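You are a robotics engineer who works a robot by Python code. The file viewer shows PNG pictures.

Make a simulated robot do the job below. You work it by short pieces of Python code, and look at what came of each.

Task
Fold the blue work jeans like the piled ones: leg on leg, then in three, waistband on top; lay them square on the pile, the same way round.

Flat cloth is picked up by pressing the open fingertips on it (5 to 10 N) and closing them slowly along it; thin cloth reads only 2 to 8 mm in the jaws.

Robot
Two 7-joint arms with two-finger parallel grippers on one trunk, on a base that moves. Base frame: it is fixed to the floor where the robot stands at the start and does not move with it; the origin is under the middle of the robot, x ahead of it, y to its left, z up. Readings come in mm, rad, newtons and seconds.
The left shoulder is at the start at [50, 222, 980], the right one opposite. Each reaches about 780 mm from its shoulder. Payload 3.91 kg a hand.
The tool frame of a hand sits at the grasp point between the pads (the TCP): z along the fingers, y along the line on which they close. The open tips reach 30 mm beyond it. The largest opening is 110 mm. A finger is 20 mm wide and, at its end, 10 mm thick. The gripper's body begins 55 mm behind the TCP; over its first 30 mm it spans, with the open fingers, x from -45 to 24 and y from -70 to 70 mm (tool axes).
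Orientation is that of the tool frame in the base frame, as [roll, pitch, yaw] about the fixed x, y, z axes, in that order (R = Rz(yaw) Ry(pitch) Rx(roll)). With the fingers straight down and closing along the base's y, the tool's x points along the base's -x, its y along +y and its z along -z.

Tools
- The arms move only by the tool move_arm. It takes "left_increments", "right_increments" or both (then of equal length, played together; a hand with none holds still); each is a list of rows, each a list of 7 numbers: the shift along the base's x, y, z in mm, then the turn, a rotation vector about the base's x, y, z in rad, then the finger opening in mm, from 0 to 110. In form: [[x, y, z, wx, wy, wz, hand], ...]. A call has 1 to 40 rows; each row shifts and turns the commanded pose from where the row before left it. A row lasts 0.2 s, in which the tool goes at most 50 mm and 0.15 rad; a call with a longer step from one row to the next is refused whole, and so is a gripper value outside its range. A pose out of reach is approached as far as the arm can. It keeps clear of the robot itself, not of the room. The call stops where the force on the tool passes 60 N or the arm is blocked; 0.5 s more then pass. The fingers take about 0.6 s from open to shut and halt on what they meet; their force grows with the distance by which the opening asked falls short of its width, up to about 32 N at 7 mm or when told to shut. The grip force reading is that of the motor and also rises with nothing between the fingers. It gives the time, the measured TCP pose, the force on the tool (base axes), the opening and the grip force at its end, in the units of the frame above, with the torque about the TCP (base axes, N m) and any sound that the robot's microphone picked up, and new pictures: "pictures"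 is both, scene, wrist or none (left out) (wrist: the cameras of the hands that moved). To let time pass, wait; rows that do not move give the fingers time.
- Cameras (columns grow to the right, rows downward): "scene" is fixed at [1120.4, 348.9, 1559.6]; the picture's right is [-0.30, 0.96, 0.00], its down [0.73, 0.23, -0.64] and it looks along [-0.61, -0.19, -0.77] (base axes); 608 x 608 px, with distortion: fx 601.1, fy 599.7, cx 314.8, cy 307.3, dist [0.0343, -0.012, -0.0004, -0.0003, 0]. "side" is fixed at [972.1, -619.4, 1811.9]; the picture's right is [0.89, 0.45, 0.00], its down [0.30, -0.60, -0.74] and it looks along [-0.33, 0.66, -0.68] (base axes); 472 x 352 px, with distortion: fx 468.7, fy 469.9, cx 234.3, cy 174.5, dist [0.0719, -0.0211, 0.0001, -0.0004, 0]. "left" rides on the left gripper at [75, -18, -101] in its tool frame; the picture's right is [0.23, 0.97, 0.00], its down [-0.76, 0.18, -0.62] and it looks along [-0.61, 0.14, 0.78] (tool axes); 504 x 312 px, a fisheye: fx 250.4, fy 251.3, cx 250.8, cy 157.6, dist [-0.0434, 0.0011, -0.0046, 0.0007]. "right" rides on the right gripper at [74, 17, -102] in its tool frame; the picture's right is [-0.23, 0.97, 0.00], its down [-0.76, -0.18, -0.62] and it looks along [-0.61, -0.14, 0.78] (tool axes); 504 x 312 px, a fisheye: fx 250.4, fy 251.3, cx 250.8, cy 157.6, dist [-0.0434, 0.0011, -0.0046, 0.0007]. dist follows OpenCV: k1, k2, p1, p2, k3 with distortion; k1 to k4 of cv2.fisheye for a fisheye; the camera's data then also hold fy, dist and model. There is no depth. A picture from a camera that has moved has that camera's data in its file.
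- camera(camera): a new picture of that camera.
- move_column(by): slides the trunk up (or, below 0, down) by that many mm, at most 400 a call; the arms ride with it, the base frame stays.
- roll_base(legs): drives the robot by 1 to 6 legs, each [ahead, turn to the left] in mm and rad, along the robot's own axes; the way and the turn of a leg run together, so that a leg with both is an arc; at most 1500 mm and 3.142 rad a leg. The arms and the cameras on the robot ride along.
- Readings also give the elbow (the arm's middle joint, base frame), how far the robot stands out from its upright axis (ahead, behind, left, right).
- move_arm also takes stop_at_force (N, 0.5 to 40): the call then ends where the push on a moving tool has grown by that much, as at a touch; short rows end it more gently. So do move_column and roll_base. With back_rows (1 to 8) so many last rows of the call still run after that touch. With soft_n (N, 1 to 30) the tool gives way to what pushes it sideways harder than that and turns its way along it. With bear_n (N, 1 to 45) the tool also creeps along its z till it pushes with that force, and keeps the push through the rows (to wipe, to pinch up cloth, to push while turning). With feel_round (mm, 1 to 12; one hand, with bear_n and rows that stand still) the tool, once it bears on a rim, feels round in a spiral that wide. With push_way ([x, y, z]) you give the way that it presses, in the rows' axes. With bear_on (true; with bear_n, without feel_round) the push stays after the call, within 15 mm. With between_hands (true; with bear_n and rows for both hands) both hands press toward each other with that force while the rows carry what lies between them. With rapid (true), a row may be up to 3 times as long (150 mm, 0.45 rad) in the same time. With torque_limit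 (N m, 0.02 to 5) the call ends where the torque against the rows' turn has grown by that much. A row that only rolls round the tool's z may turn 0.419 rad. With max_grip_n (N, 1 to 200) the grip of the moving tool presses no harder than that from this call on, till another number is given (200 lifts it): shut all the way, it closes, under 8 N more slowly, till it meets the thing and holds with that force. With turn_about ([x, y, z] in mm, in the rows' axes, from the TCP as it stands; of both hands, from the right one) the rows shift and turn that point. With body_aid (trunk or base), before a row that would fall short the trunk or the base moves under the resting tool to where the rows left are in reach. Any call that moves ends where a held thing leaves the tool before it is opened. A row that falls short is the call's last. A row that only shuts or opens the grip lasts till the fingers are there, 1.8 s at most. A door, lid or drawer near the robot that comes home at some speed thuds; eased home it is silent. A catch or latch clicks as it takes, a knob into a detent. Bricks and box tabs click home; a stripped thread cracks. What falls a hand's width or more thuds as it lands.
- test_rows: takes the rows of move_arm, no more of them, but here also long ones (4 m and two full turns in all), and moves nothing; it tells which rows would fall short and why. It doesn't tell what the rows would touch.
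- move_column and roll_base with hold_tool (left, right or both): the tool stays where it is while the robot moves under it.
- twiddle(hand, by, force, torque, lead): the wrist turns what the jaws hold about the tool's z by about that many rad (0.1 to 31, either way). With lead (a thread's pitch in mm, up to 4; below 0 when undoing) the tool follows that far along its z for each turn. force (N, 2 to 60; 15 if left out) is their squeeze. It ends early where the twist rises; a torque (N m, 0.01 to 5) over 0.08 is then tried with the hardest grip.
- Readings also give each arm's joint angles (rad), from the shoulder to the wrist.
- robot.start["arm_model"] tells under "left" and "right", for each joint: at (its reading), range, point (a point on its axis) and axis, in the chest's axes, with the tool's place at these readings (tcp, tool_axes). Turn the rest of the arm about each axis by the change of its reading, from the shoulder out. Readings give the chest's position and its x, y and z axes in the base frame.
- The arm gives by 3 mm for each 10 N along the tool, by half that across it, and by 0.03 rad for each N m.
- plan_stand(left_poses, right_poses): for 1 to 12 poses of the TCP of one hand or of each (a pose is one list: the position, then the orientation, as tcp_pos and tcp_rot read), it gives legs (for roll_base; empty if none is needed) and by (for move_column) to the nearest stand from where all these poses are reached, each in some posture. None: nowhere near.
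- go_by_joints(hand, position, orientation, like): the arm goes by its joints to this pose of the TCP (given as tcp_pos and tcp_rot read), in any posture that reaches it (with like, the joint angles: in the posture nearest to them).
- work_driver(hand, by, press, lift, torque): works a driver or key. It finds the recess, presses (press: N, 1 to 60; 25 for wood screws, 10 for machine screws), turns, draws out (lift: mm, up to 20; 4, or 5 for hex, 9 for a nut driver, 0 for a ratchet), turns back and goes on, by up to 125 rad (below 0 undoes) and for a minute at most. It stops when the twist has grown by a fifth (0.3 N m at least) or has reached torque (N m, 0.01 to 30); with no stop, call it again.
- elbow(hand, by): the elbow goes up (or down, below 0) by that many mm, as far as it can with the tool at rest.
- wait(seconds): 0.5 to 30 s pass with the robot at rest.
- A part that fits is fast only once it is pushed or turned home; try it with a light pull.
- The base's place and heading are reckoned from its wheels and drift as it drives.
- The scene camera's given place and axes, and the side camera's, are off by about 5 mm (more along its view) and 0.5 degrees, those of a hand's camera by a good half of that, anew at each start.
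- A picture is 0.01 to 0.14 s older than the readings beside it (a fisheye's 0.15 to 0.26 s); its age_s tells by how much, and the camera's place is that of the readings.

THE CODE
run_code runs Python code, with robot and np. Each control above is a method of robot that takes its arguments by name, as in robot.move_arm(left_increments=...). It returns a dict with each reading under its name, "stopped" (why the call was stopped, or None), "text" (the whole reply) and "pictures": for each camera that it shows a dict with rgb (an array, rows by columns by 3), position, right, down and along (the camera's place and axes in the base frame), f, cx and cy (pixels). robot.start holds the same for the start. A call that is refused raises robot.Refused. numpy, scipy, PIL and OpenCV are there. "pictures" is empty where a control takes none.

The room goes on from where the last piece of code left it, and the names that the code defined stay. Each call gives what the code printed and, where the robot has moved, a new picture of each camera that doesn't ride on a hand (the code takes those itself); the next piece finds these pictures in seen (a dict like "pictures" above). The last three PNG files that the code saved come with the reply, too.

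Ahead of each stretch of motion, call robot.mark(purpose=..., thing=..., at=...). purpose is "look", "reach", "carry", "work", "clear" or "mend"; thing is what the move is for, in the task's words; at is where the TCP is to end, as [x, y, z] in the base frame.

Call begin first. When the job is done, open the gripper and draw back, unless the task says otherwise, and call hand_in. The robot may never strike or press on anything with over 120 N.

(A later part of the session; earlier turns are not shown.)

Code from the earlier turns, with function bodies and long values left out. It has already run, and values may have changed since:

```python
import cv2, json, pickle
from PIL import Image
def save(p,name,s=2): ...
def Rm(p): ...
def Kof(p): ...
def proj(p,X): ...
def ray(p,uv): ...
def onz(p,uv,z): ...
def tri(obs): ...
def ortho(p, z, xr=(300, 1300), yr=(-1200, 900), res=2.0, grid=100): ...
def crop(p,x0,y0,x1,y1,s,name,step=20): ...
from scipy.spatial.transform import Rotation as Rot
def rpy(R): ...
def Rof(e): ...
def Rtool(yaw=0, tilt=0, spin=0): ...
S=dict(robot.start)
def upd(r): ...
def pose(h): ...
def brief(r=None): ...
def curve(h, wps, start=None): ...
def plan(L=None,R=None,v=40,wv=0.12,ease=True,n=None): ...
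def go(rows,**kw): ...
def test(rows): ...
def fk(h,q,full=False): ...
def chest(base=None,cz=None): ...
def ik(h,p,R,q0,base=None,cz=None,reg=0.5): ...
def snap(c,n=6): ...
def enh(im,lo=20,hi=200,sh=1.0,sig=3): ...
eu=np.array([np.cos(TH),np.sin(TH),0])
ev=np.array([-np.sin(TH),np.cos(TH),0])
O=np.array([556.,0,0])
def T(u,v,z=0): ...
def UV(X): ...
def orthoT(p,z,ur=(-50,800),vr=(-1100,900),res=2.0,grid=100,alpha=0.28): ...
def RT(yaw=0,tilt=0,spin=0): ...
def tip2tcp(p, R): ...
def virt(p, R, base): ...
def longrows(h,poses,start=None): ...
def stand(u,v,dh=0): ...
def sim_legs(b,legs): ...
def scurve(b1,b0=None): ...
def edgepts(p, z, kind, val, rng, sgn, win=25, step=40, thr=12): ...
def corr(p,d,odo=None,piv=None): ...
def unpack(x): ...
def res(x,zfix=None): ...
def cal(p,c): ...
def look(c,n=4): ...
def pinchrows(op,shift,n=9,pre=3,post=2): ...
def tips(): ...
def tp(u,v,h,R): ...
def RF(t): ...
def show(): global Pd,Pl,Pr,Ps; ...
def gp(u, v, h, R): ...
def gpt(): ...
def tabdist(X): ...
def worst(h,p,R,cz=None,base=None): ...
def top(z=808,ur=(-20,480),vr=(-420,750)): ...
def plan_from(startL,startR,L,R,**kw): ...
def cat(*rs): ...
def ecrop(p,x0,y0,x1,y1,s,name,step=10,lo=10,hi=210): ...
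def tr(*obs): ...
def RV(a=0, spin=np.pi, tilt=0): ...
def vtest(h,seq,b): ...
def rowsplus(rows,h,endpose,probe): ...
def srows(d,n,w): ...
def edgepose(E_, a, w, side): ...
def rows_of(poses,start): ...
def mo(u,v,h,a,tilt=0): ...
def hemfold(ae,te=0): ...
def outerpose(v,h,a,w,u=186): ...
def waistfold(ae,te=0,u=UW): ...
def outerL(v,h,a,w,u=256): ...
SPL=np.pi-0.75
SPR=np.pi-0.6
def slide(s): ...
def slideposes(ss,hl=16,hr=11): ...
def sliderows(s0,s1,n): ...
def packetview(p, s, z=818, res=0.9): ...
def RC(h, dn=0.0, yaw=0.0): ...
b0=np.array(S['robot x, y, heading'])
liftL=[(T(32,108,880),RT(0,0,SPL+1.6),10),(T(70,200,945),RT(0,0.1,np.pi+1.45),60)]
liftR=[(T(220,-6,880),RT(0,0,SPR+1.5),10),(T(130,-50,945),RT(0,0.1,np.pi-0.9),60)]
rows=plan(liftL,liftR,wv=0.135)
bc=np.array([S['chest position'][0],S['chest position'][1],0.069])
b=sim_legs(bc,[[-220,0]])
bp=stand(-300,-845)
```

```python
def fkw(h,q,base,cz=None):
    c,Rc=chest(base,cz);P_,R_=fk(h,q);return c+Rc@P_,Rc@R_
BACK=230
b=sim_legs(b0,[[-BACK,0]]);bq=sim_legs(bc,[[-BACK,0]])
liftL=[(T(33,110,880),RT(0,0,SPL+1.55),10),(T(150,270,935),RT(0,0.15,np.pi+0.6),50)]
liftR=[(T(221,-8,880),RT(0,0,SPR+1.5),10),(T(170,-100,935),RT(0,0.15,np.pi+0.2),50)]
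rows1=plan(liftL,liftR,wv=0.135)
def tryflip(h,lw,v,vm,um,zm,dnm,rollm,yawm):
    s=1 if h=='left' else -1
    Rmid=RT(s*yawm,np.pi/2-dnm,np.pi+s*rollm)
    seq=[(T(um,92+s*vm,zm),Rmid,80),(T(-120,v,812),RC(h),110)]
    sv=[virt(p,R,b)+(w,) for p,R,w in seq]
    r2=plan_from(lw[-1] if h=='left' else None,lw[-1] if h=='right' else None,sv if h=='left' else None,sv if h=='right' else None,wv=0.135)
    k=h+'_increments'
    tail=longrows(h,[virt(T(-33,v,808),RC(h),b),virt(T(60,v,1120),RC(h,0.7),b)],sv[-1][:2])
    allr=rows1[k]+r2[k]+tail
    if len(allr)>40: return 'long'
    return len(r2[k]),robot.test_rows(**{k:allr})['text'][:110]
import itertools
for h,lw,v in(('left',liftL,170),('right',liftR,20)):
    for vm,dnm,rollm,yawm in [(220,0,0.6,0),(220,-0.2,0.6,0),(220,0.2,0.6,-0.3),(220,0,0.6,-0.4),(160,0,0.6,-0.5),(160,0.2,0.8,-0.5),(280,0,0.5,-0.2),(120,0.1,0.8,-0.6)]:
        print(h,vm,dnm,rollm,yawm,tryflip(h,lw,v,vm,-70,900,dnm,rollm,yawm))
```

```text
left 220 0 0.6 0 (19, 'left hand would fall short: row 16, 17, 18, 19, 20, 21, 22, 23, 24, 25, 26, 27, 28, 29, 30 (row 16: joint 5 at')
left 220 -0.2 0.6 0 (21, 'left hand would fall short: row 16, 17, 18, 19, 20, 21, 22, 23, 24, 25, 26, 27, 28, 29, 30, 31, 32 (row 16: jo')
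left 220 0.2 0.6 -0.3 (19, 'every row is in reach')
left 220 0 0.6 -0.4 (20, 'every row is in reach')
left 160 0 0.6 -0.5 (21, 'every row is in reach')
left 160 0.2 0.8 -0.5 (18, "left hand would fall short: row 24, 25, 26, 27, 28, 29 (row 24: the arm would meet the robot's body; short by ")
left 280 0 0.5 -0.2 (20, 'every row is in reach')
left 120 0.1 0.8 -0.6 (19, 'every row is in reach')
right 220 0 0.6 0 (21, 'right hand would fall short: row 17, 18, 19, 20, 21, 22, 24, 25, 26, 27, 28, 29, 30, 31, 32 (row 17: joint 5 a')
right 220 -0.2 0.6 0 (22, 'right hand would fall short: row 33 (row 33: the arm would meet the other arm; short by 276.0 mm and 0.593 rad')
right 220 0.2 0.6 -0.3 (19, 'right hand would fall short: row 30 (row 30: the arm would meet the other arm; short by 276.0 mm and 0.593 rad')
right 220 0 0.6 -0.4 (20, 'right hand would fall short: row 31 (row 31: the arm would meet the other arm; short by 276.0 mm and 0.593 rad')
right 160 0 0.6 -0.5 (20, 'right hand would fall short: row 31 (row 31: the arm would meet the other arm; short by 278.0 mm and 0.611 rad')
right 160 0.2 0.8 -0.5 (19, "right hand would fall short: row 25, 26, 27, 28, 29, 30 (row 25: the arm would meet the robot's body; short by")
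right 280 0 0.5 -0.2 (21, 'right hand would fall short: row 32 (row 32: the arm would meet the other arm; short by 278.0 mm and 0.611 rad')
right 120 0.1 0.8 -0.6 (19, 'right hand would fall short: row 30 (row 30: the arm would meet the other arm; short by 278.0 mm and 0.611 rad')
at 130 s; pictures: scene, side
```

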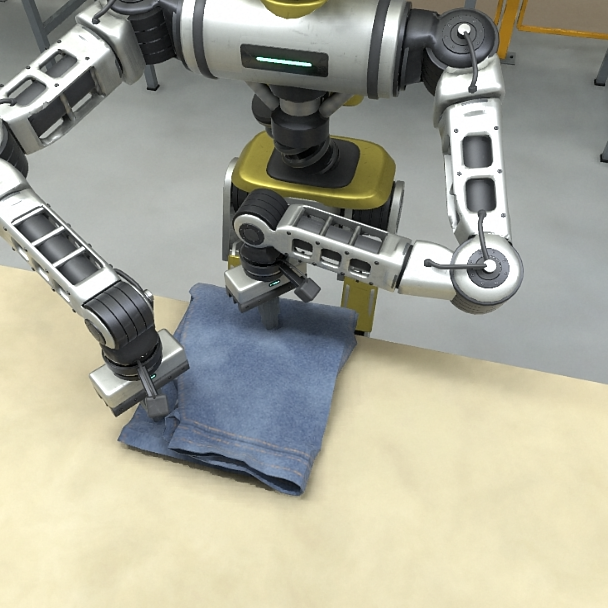

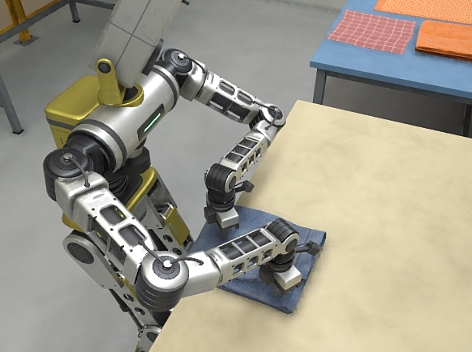

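```python
t_=test(rows1)
if 'every row' in t_['text']:
    robot.mark(purpose='reach',thing='waist fold of the folded jeans, jutting over the edge',at=[float(x) for x in T(-33,170,808)])
    go(rows1)
    r=upd(robot.roll_base(legs=[[-BACK,0]]));brief(r);tips();show();top(818,(-150,400),(-200,400))
    Pd=look('side',10);Ps=look('scene',6)
    ecrop(Pd,160,180,350,330,6,'d.png');ecrop(Ps,100,260,380,510,4,'w.png')
```

```text
9 rows: every row is in reach
t 132.2 stopped None base [296.2, 78.0, 0.069] chest [301.5, 77.9, 1160.8]
  left [690.0, 277.6, 929.1] [3.067, -0.117, 0.663] F [-0.1, 0.2, 0.9] w 49.9 g 0.0 elb [522.0, 526.0, 1092.0]
  right [730.2, -90.6, 928.9] [3.117, -0.147, 0.253] F [0.2, -1.3, 2.6] w 49.9 g 0.1 elb [576.0, -352.0, 1138.0]
t 134.1 stopped None base [71.0, 62.8, 0.065] chest [71.0, 63.1, 1160.8]
  left [460.4, 261.3, 929.1] [3.066, -0.119, 0.653] F [0.2, 0.3, -0.1] w 49.9 g 0.0 elb [294.0, 510.0, 1092.0]
  right [499.2, -107.1, 928.7] [3.117, -0.145, 0.251] F [-1.1, 0.4, 1.1] w 49.9 g 0.0 elb [344.0, -367.0, 1138.0]
left tip [-85.7 260.5 898.2] tcp [-81.7 266.  929.1]
right tip [ -67.7 -105.8  897.6] tcp [ -62.4 -104.   928.7]
at 134 s; pictures: scene, side, o.png, d.png, w.png
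```

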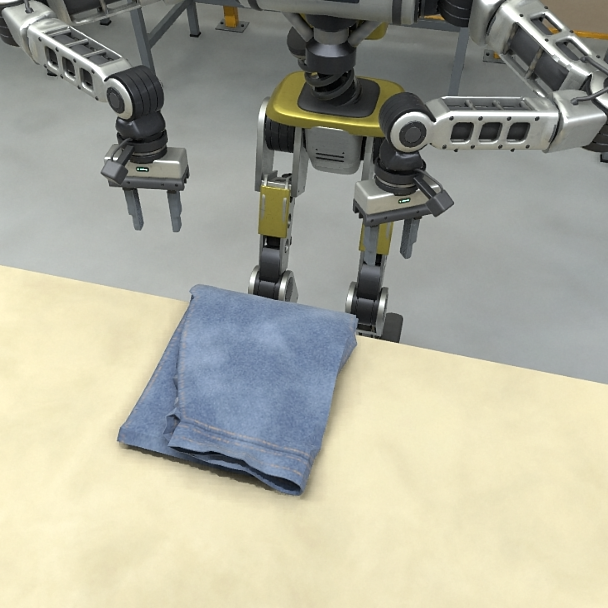

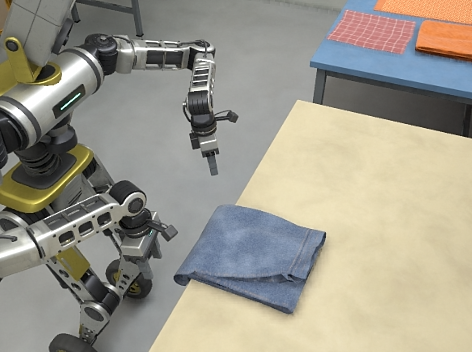

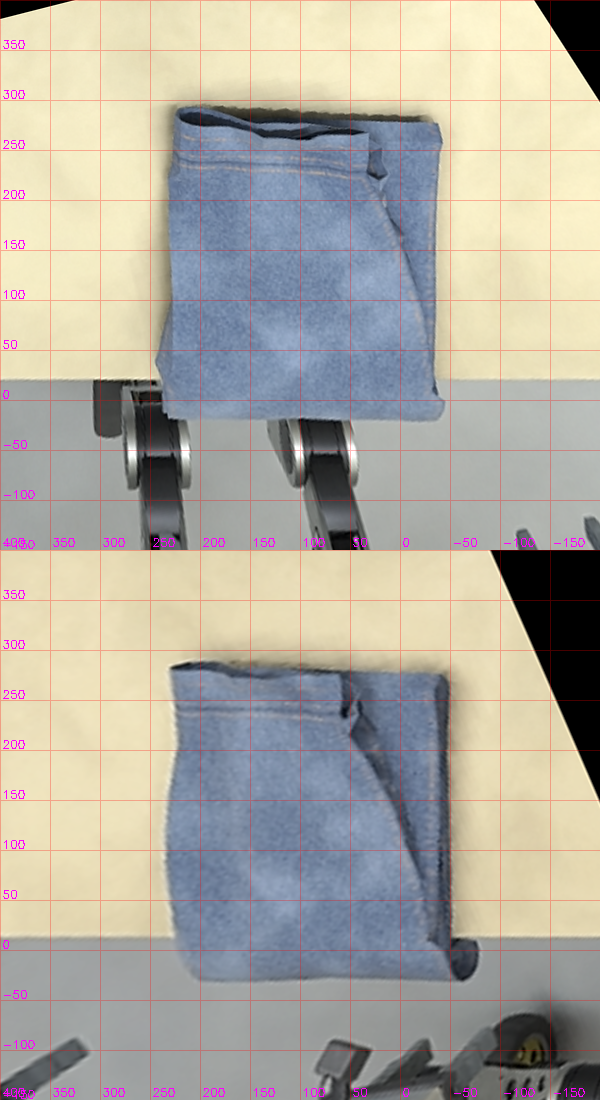

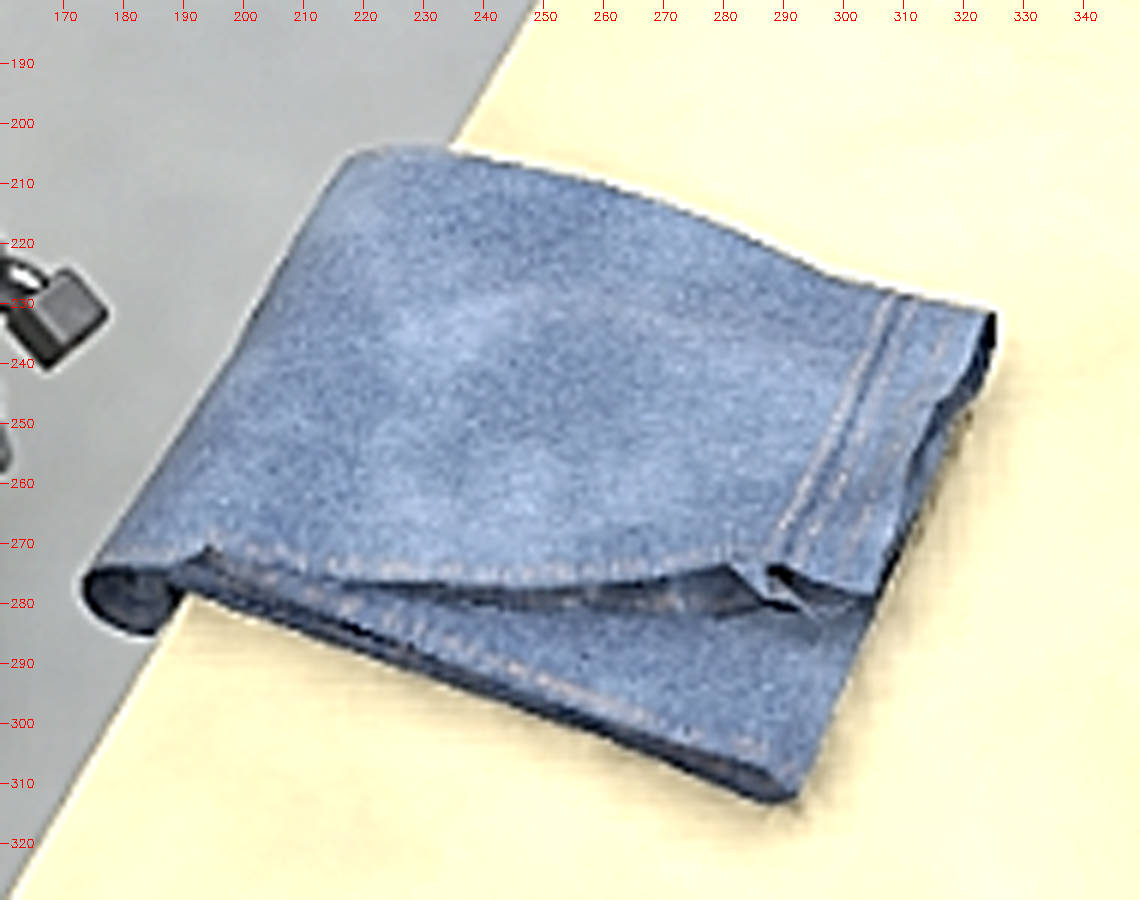

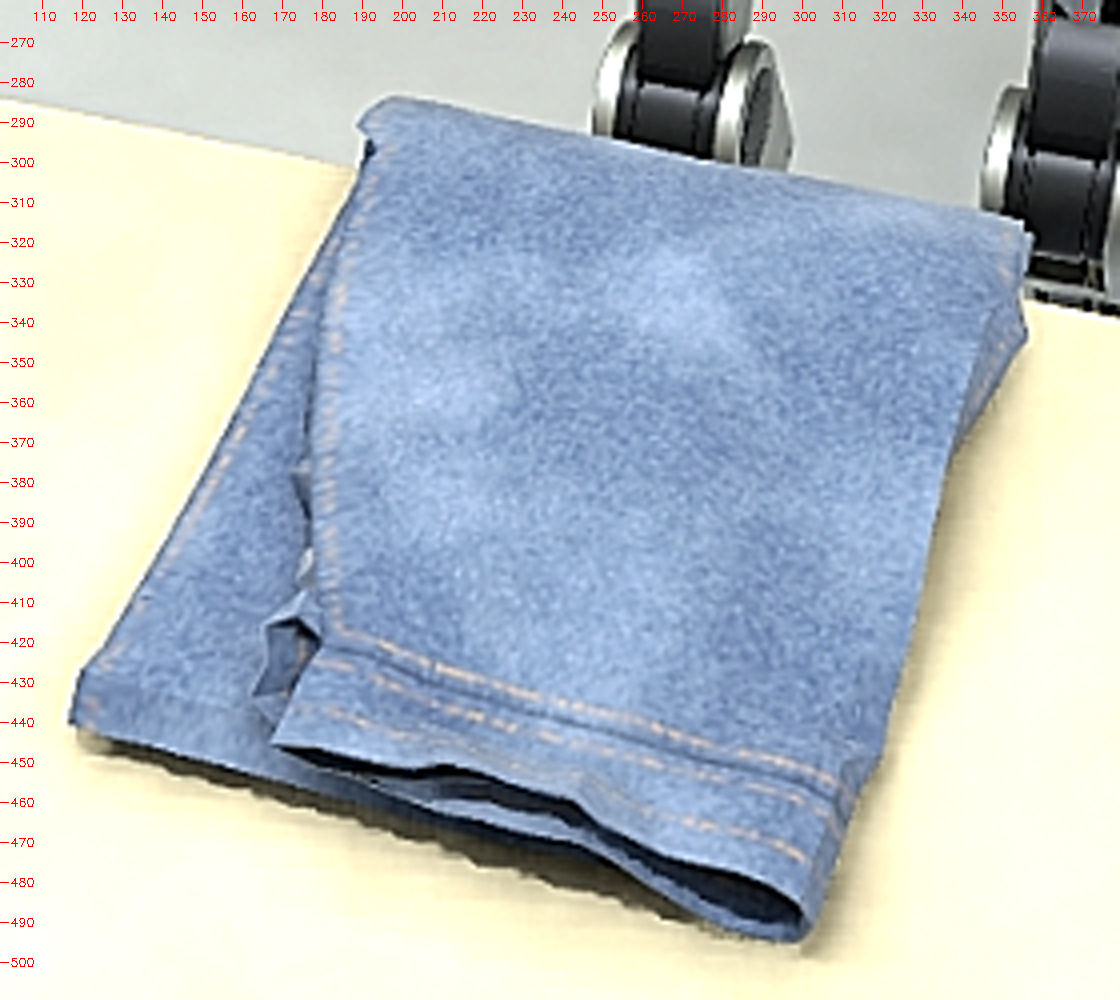

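```python
def onv(p,uv,v):
    w=ray(p,uv);t=(v-(p['position']-O)@ev)/(w@ev);return UV(p['position']+w*t[:,None])
for v in(-45,-55): print(v,onv(Pd,[(173.3,277),(175,274),(177,283),(183,285),(187,283),(190,278),(194,270.5)],v).round())
def tipcorners(h):
    p,R=pose(h);w=S[h+'_width'];return [p+R@np.array([x,s*(w/2+t),30]) for s in(-1,1) for x,t in[(-10,0),(10,0),(10,10),(-10,10)]]
def overlay(p,box,s):
    x0,y0,x1,y1=box;im=cv2.resize(p['rgb'][y0:y1,x0:x1],None,fx=s,fy=s,interpolation=cv2.INTER_CUBIC)
    for h in('left','right'):
        q=(proj(p,tipcorners(h))-[x0,y0]+0.5)*s
        for k in(0,4): cv2.polylines(im,[q[k:k+4].round().astype(np.int32)],True,(255,0,0),1)
    return im
Image.fromarray(np.vstack([np.hstack([overlay(Ps,(115,190,205,250),6),overlay(Ps,(350,215,440,275),6)]),np.hstack([overlay(Pd,(170,135,260,195),6),overlay(Pd,(105,235,195,295),6)])])).save('a.png')
Pl=look('left',5);Pr=look('right',5);save(np.hstack([Pl['rgb'],Pr['rgb']]),'w.png',1.6)
```

```text
-45 [[-44. -45. 784.]
 [-37. -45. 800.]
 [-35. -45. 762.]
 [-17. -45. 763.]
 [ -4. -45. 780.]
 [  7. -45. 807.]
 [ 21. -45. 847.]]
-55 [[-37. -55. 801.]
 [-30. -55. 817.]
 [-28. -55. 779.]
 [-10. -55. 781.]
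 [  3. -55. 797.]
 [ 13. -55. 824.]
 [ 27. -55. 863.]]
at 134 s; pictures: a.png, w.png
```

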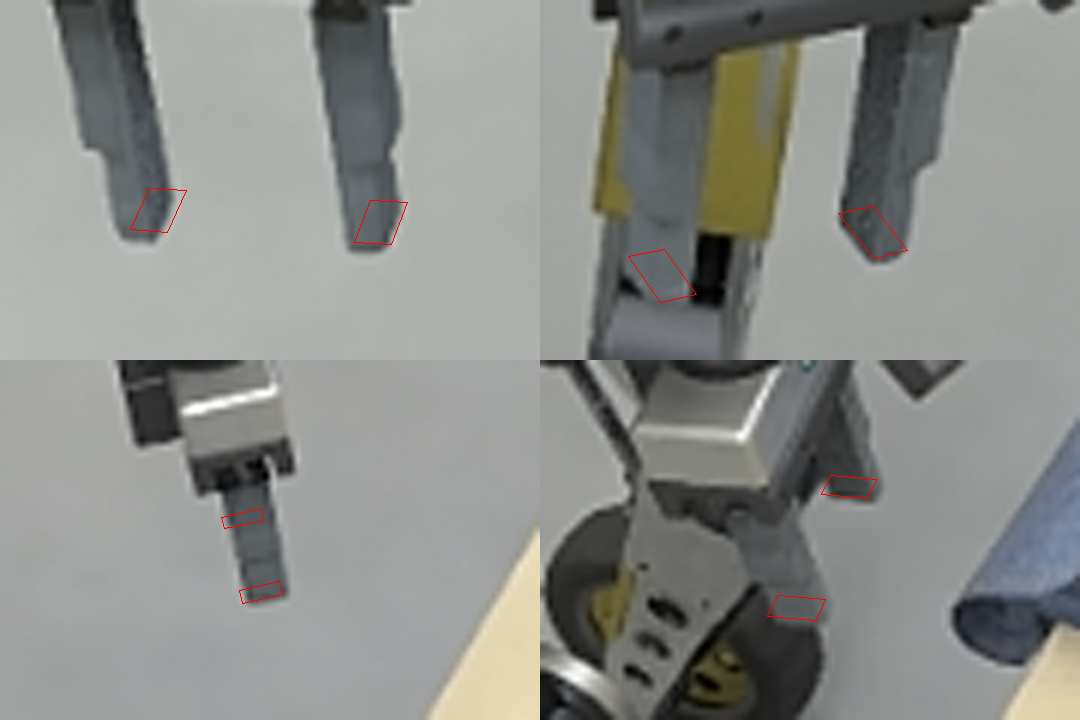

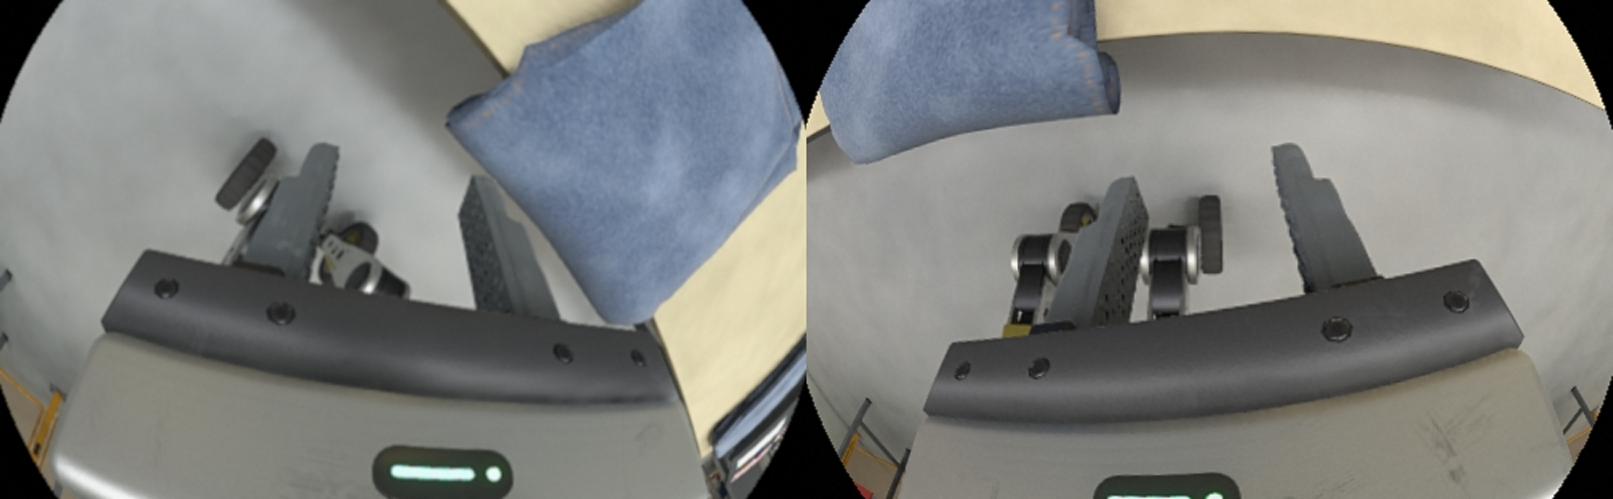

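```python
print([round(a[1],1) for a in edgepts(Pr,800,'u',6,(-330,-90),1,win=25,step=30)])
print([round(a[1],1) for a in edgepts(Pl,800,'u',6,(260,300),1,win=25,step=10)],[round(a[1],1) for a in edgepts(Pl,800,'u',6,(-200,-80),1,win=25,step=30)])
VL_,VR_=172,20
def mid(h):
    s=1 if h=='left' else -1
    return (T(-75,92+s*215,900),RT(-s*0.3,np.pi/2-0.2,np.pi+s*0.6),85)
Lw=[mid('left'),(T(-120,VL_,805),RC('left'),110)];Rw=[mid('right'),(T(-120,VR_,805),RC('right'),110)]
rows=plan(Lw,Rw,wv=0.135)
full={k:rows[k]+longrows(h,[(T(-31,v,805),RC(h)),(T(0,v,950),RC(h,0.3)),(T(70,v,1130),RC(h,0.8))],w[-1][:2]) for k,h,v,w in(('left_increments','left',VL_,Lw),('right_increments','right',VR_,Rw))}
t_=test(full)
# least distance of the gripper's corners to the table and packet on the way
def sweep(h,rows):
    p,R=pose(h);m=1e9
    for r_ in rows:
        p=p+np.array(r_[:3]);R=Rot.from_rotvec(r_[3:6]).as_matrix()@R
        for c in [(x,y,30) for x in(-10,10) for y in(-65,65)]+[(x,y,-55) for x in(-45,24) for y in(-70,70)]+[(95,0,-101)]:
            a=UV(p+R@np.array(c));m=min(m,np.hypot(max(-46-a[0],0),max(a[2]-835,0)))
    return m
print(sweep('left',rows['left_increments']),sweep('right',rows['right_increments']))
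if 'every row' in t_['text'] and min(sweep('left',rows['left_increments']),sweep('right',rows['right_increments']))>8:
    go(rows);gpt();print(S['left_joint angles'],S['right_joint angles']);show()
```

```text
[np.float64(0.5), np.float64(0.0), np.float64(0.0)]
[np.float64(1.0)] [np.float64(-3.5), np.float64(-3.0), np.float64(-2.5), np.float64(-2.5), np.float64(-2.0)]
22 rows: right hand would fall short: row 16 (row 16: the arm would meet the robot's body; short by 7.0 mm and 0.035 rad; another posture of the arm reaches the last pose; with body_aid the robot looks for a place from which the rows are in reach)
0.0 1.815729767769767
at 134 s; pictures: scene, side
```

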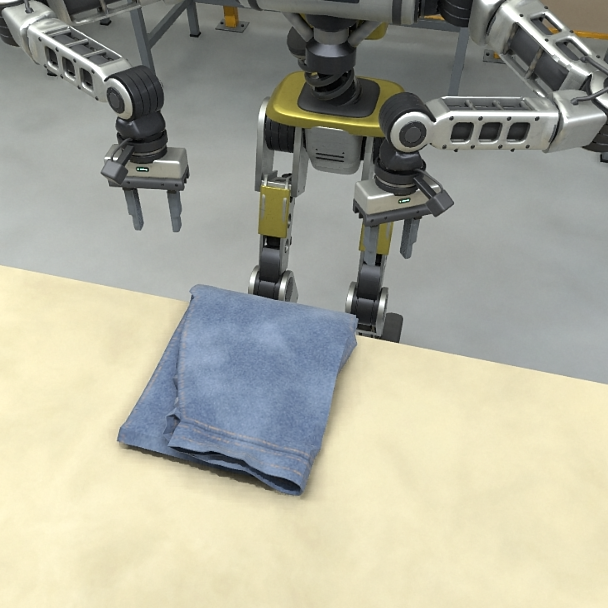

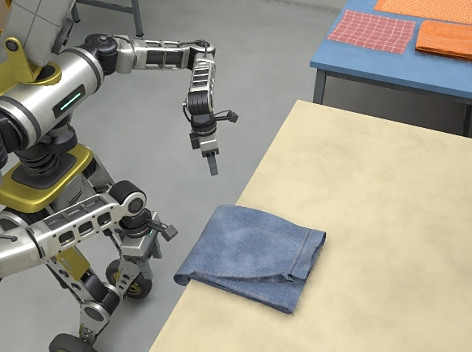

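```python
def mid(h,um,vm,zm,yaw,dn,roll):
    s=1 if h=='left' else -1
    return (T(um,92+s*vm,zm),RT(-s*yaw,np.pi/2-dn,np.pi+s*roll),85)
good=[]
for um,vm,zm,yaw,dn,roll,ue in [(-95,215,905,0.3,0.2,0.6,-108),(-95,230,905,0.35,0.1,0.6,-108),(-95,200,905,0.45,0.1,0.7,-108),(-95,240,890,0.3,0.2,0.7,-105),(-100,180,900,0.5,0.1,0.7,-105),(-100,250,880,0.2,0.2,0.7,-105)]:
    Lw=[mid('left',um,vm,zm,yaw,dn,roll),(T(ue,VL_,805),RC('left'),110)];Rw=[mid('right',um,vm,zm,yaw,dn,roll),(T(ue,VR_,805),RC('right'),110)]
    rows=plan(Lw,Rw,wv=0.135)
    full={k:rows[k]+longrows(h,[(T(-37,v,805),RC(h)),(T(0,v,950),RC(h,0.3)),(T(70,v,1130),RC(h,0.8))],w[-1][:2]) for k,h,v,w in(('left_increments','left',VL_,Lw),('right_increments','right',VR_,Rw))}
    tx=robot.test_rows(**full)['text'];sw=min(sweep('left',rows['left_increments']),sweep('right',rows['right_increments']))
    print(um,vm,zm,yaw,dn,roll,ue,len(rows['left_increments']),round(sw),tx[:200])
    if 'every row' in tx and sw>8: good.append(rows)
```

```text
-95 215 905 0.3 0.2 0.6 -108 19 17 right hand would fall short: row 16 (row 16: the arm would meet the robot's body; short by 6.0 mm and 0.035 rad; another posture of the arm reaches the last pose; with body_aid the robot looks for a p
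-95 230 905 0.35 0.1 0.6 -108 20 13 every row is in reach
-95 200 905 0.45 0.1 0.7 -108 19 13 every row is in reach
-95 240 890 0.3 0.2 0.7 -105 19 14 every row is in reach
-100 180 900 0.5 0.1 0.7 -105 19 11 every row is in reach
-100 250 880 0.2 0.2 0.7 -105 19 22 every row is in reach
at 134 s; pictures: scene, side
```

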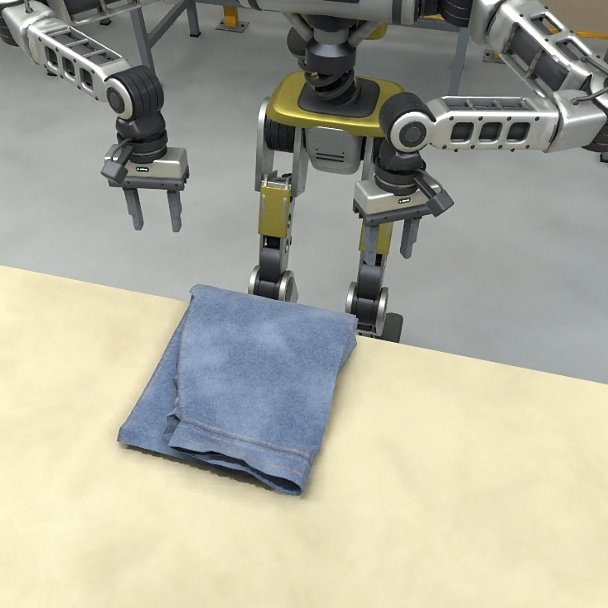

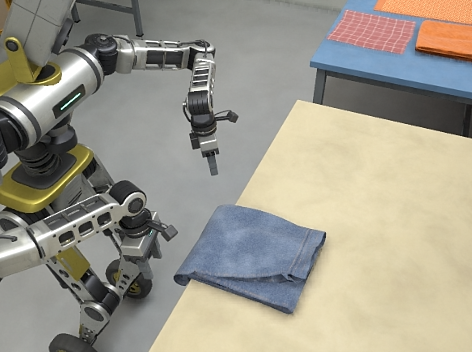

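```python
robot.mark(purpose='reach',thing='waist fold of the folded jeans, jutting over the edge',at=[float(x) for x in T(-37,VL_,805)])
go(good[2]);gpt();print(S['left_joint angles'],S['right_joint angles']);show()
save(np.hstack([np.rot90(Pl['rgb'],1),np.rot90(Pr['rgb'],-1)]),'w.png',2)
```

```text
t 147.6 stopped None base [67.6, 63.2, 0.063] chest [70.6, 63.1, 1160.3]
  left [442.6, 166.3, 803.8] [1.569, -0.004, 1.623] F [-0.2, 3.1, -0.4] w 107.8 g 0.1 elb [88.0, 382.0, 878.0]
  right [449.7, 14.2, 805.3] [-1.571, -0.003, -1.52] F [0.7, -1.3, -2.4] w 108.4 g 0.0 elb [144.0, -250.0, 877.0]
left grip [-82.5 172.    3.8]
right grip [-83.4  19.7   5.3]
[-0.08, 0.379, -1.0, 1.744, -1.557, -1.016, 0.222] [-0.019, 0.382, -1.089, 1.737, -1.503, -1.114, 0.201]
at 148 s; pictures: scene, side, d.png, w.png
```

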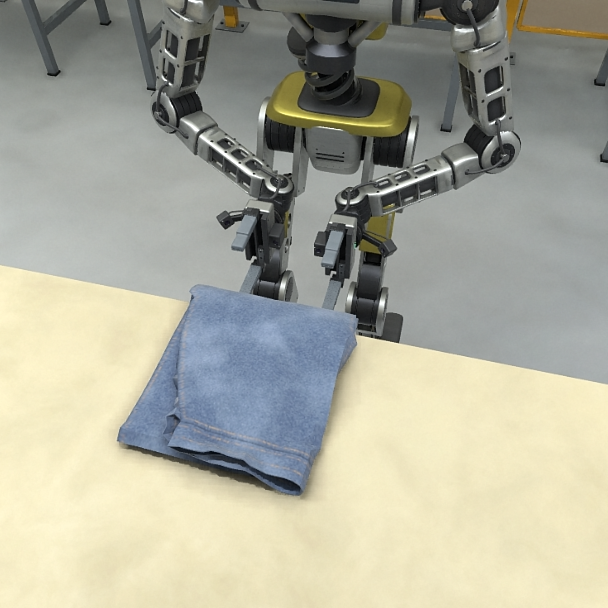

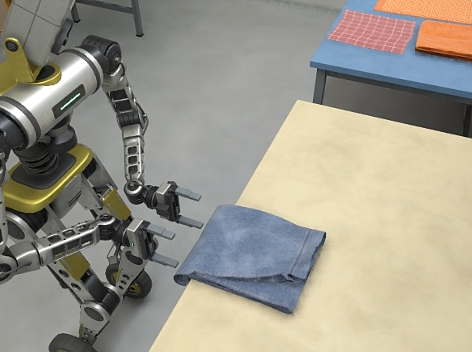

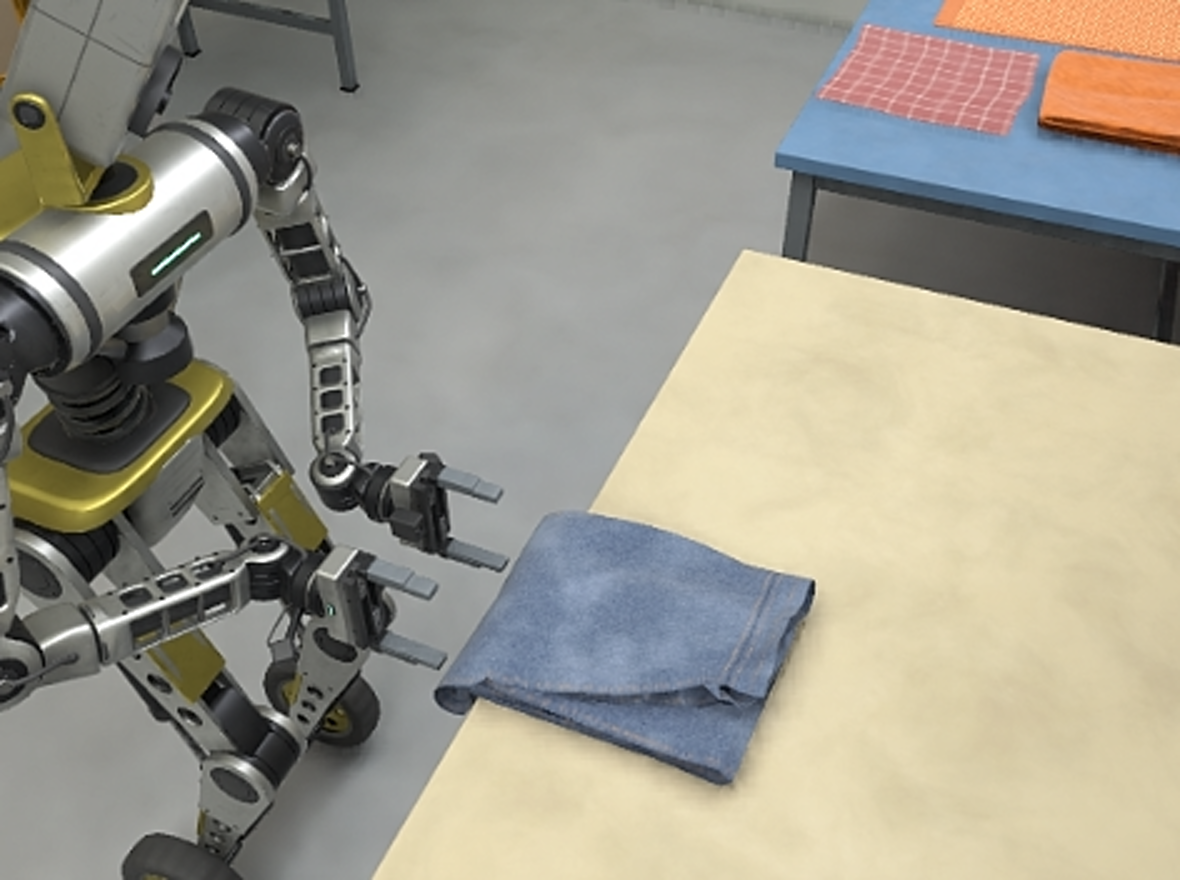

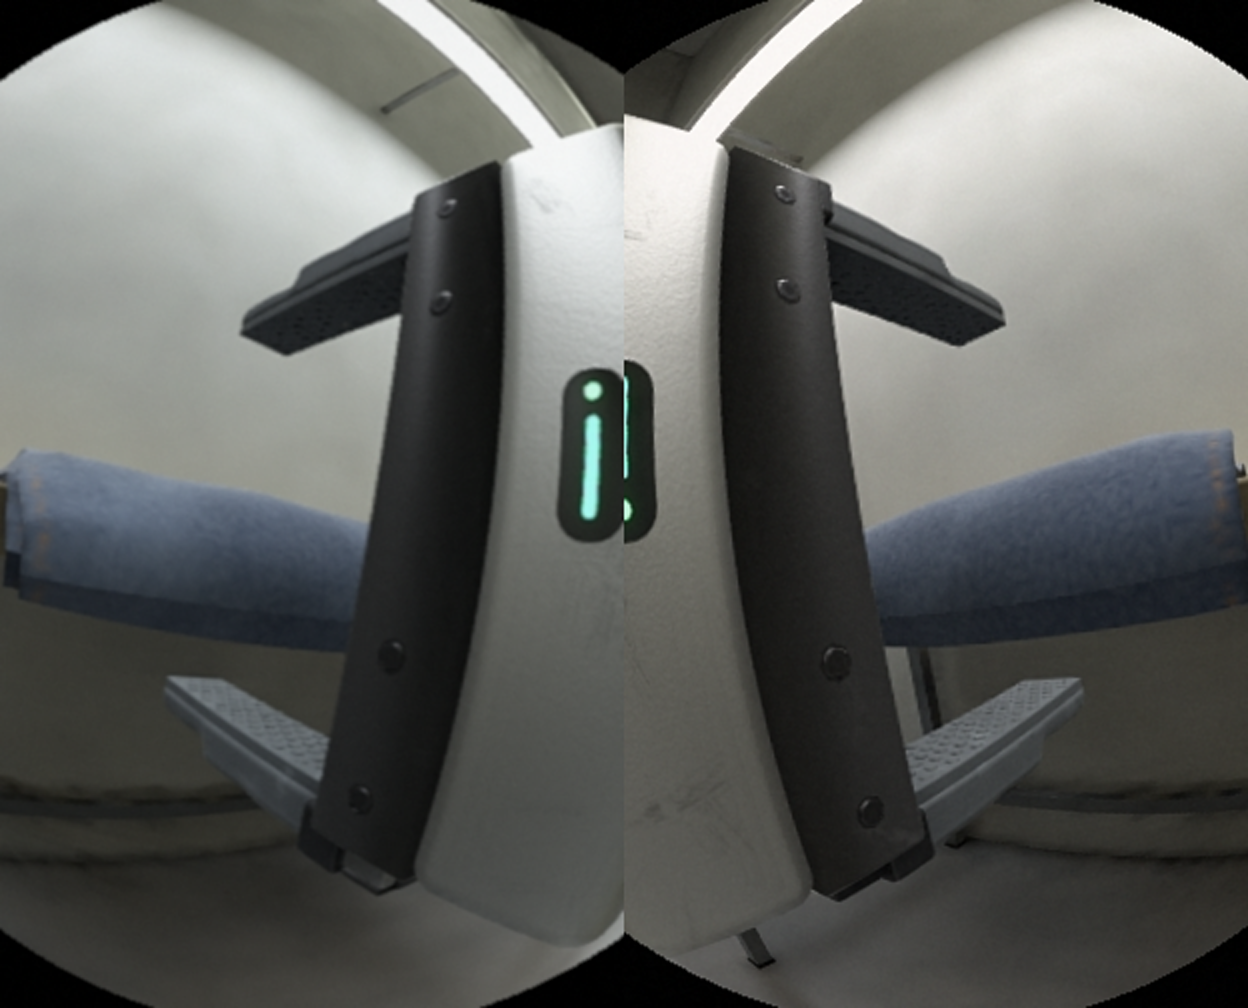

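```python
print(S['text'][-600:])
def onu(p,uv,u):
    w=ray(p,uv);t=(u-(p['position']-O)@eu)/(w@eu);return UV(p['position']+w*t[:,None])
def frontview(p,u,vr=(-100,300),zr=(700,900),res=0.5):
    vs=np.arange(vr[1],vr[0],-res);zs=np.arange(zr[1],zr[0],-res);V,Z=np.meshgrid(vs,zs)
    uv=proj(p,O+u*eu+V.ravel()[:,None]*ev+Z.ravel()[:,None]*np.array([0,0,1])).astype(np.float32)
    im=np.ascontiguousarray(cv2.remap(p['rgb'],uv[:,0].reshape(V.shape),uv[:,1].reshape(V.shape),cv2.INTER_CUBIC))
    for z in range(zr[0],zr[1],20):
        r=int((zr[1]-z)/res);cv2.line(im,(0,r),(im.shape[1],r),(200,60,60),1);cv2.putText(im,str(z),(2,r-2),0,0.4,(255,0,255),1)
    for v in range(vr[0],vr[1],50):
        c=int((vr[1]-v)/res);cv2.line(im,(c,0),(c,im.shape[0]),(200,60,60),1);cv2.putText(im,str(v),(c+2,12),0,0.4,(255,0,255),1)
    return im
Image.fromarray(np.vstack([enh(frontview(Pl,-22),0,170,0),enh(frontview(Pr,-22),0,170,0)])).save('a.png')
```

```text
ce: [0.7, -1.3, -2.4]
right_ft_torque: [-0.16, -0.4, 0.3]
right_width: 108.4
right_gripper_force: 0.0
right_joint angles: [-0.019, 0.382, -1.089, 1.737, -1.503, -1.114, 0.201]
right_elbow: [144.0, -250.0, 877.0]
left joints allow a turn about the tool's z of: [3.142, -2.793]
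right joints allow a turn about the tool's z of: [1.047, -3.142]
trunk travel left (down, up): [-403.0, 80.0]
robot x, y, heading: [67.6, 63.2, 0.063]
stands out: [410.0, 290.0, 380.0, 380.0]
chest position: [70.6, 63.1, 1160.3]
chest axes: [[0.998, 0.064, -0.0001], [-0.064, 0.998, 0.0], [0.0001, 0.0, 1.0]]
stops so far: 2
at 148 s; pictures: a.png
```

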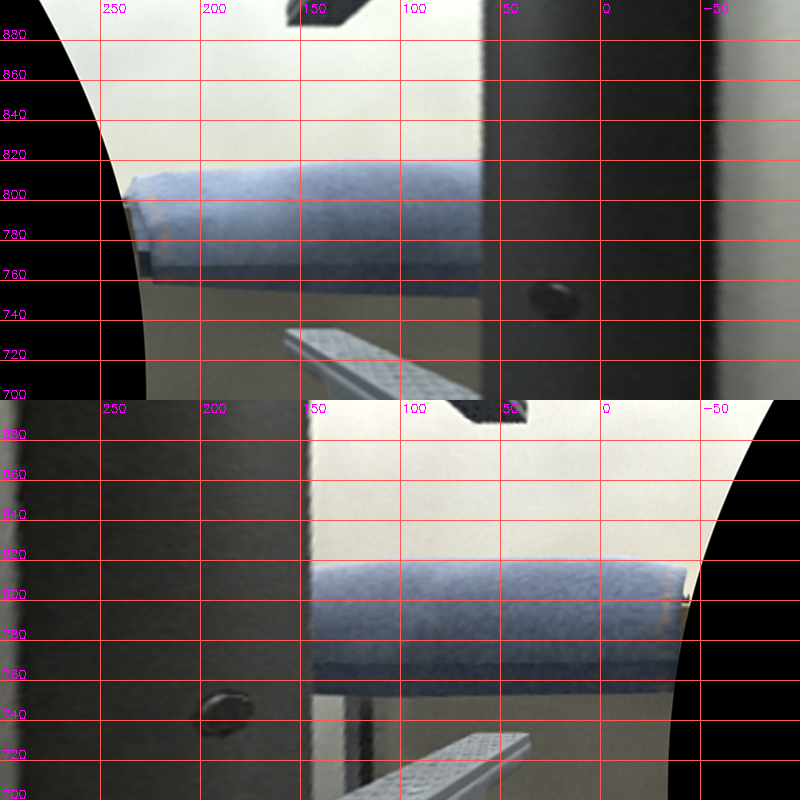

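```python
Lw=[(T(-80,VL_,796),RC('left'),110),(T(-37,VL_,795),RC('left'),110)];Rw=[(T(-80,VR_,796),RC('right'),110),(T(-37,VR_,795),RC('right'),110)]
rows=plan(Lw,Rw,v=22)
def hr(dz,w,du=0): return [float(x) for x in du*eu+np.array([0,0,dz])]+[0,0,0,float(w)]
cl=[hr(3,102,-1),hr(3,92,-1),hr(2,82),hr(2,72),hr(1,62),hr(1,52),hr(0,44)]
full=cat(rows,{'left_increments':cl,'right_increments':cl});t_=test(full)
if 'every row' in t_['text']:
    r=go(full,stop_at_force=15) if False else go(full)
    gpt();show()
    save(np.hstack([np.rot90(Pl['rgb'],1),np.rot90(Pr['rgb'],-1)]),'w.png',2);Pd=look('side',8);ecrop(Pd,140,180,340,330,6,'d.png')
```

```text
12 rows: every row is in reach
t 150.2 stopped None base [67.6, 63.2, 0.063] chest [70.6, 63.1, 1160.2]
  left [508.1, 169.5, 807.5] [1.578, 0.002, 1.625] F [0.1, 2.5, -1.9] w 43.9 g 0.1 elb [129.0, 367.0, 874.0]
  right [515.3, 18.3, 806.5] [-1.576, 0.007, -1.52] F [-0.4, -1.9, -4.1] w 43.7 g 0.9 elb [181.0, -232.0, 876.0]
left grip [-16.9 171.8   7.3]
right grip [-17.7  20.4   6.4]
at 150 s; pictures: scene, side, w.png, d.png
```

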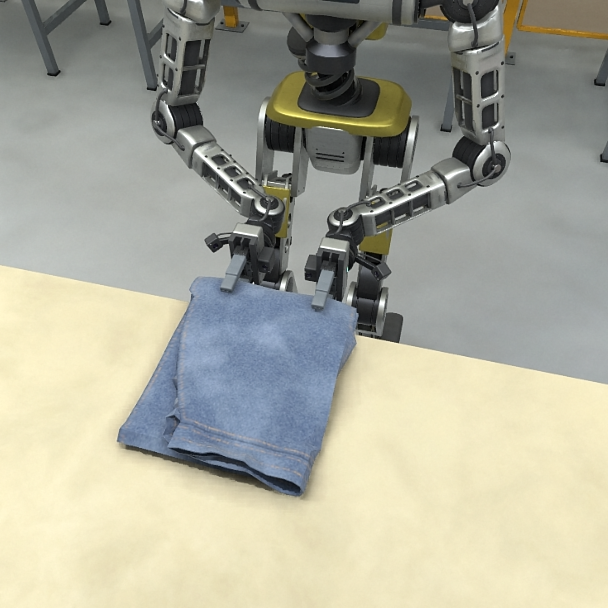

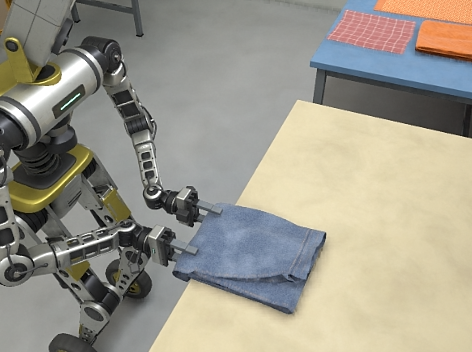

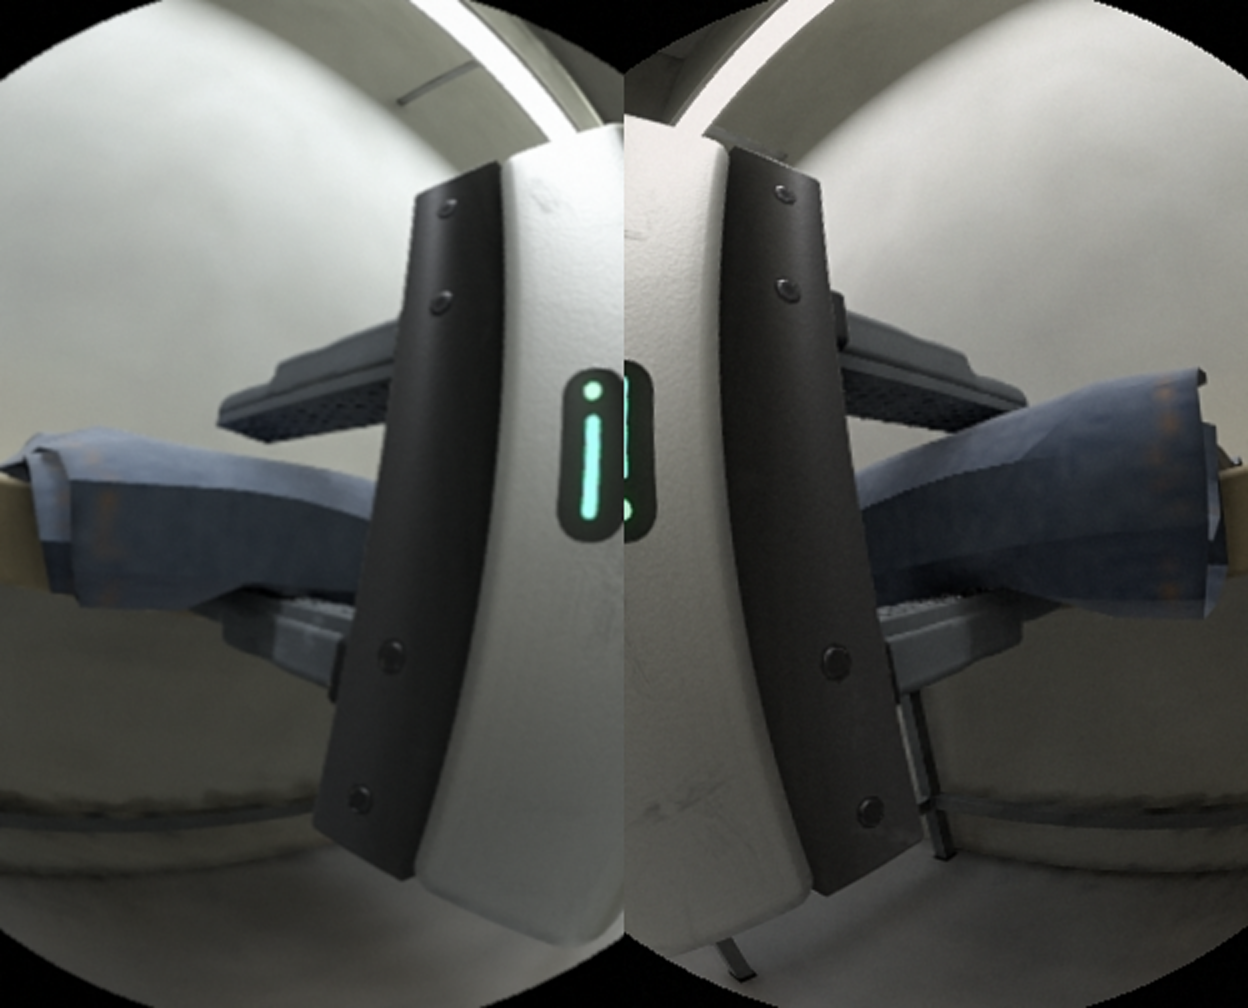

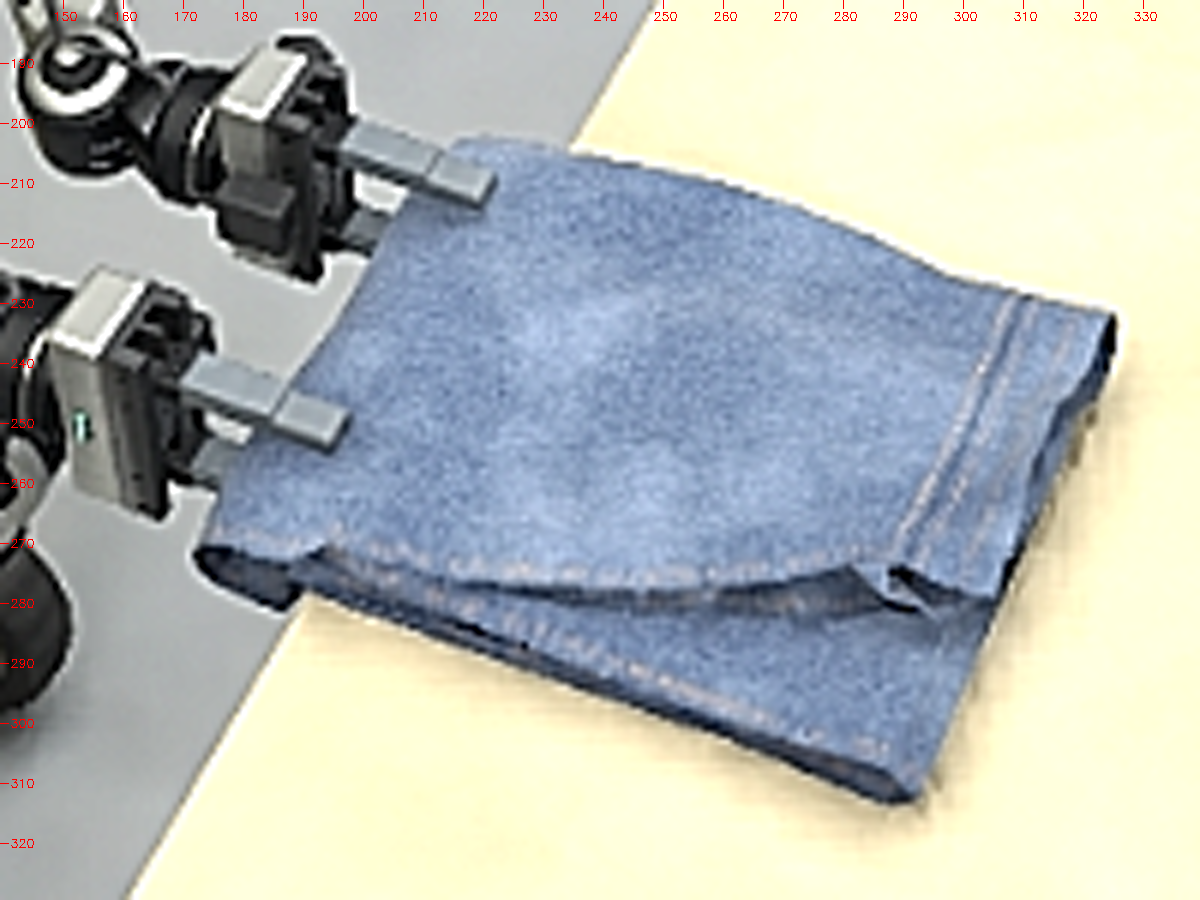

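```python
cl=[hr(4,44,-6),hr(5,44,-6),hr(5,44,-5),hr(5,44,-2)]
go({'left_increments':cl,'right_increments':cl});gpt();show()
save(np.hstack([np.rot90(Pl['rgb'],1),np.rot90(Pr['rgb'],-1)]),'w.png',2);Pd=look('side',8);ecrop(Pd,140,180,340,330,6,'d.png')
```

```text
t 152.2 stopped None base [67.6, 63.2, 0.063] chest [70.6, 63.1, 1160.3]
  left [489.2, 169.1, 826.6] [1.578, 0.0, 1.625] F [0.8, 2.2, -2.1] w 43.9 g 0.2 elb [113.0, 375.0, 875.0]
  right [497.5, 17.4, 825.9] [-1.574, 0.005, -1.52] F [-0.8, -1.4, -4.0] w 43.7 g 0.5 elb [169.0, -240.0, 876.0]
left grip [-35.8 172.4  26.4]
right grip [-35.5  20.4  25.8]
at 152 s; pictures: scene, side, w.png, d.png
```

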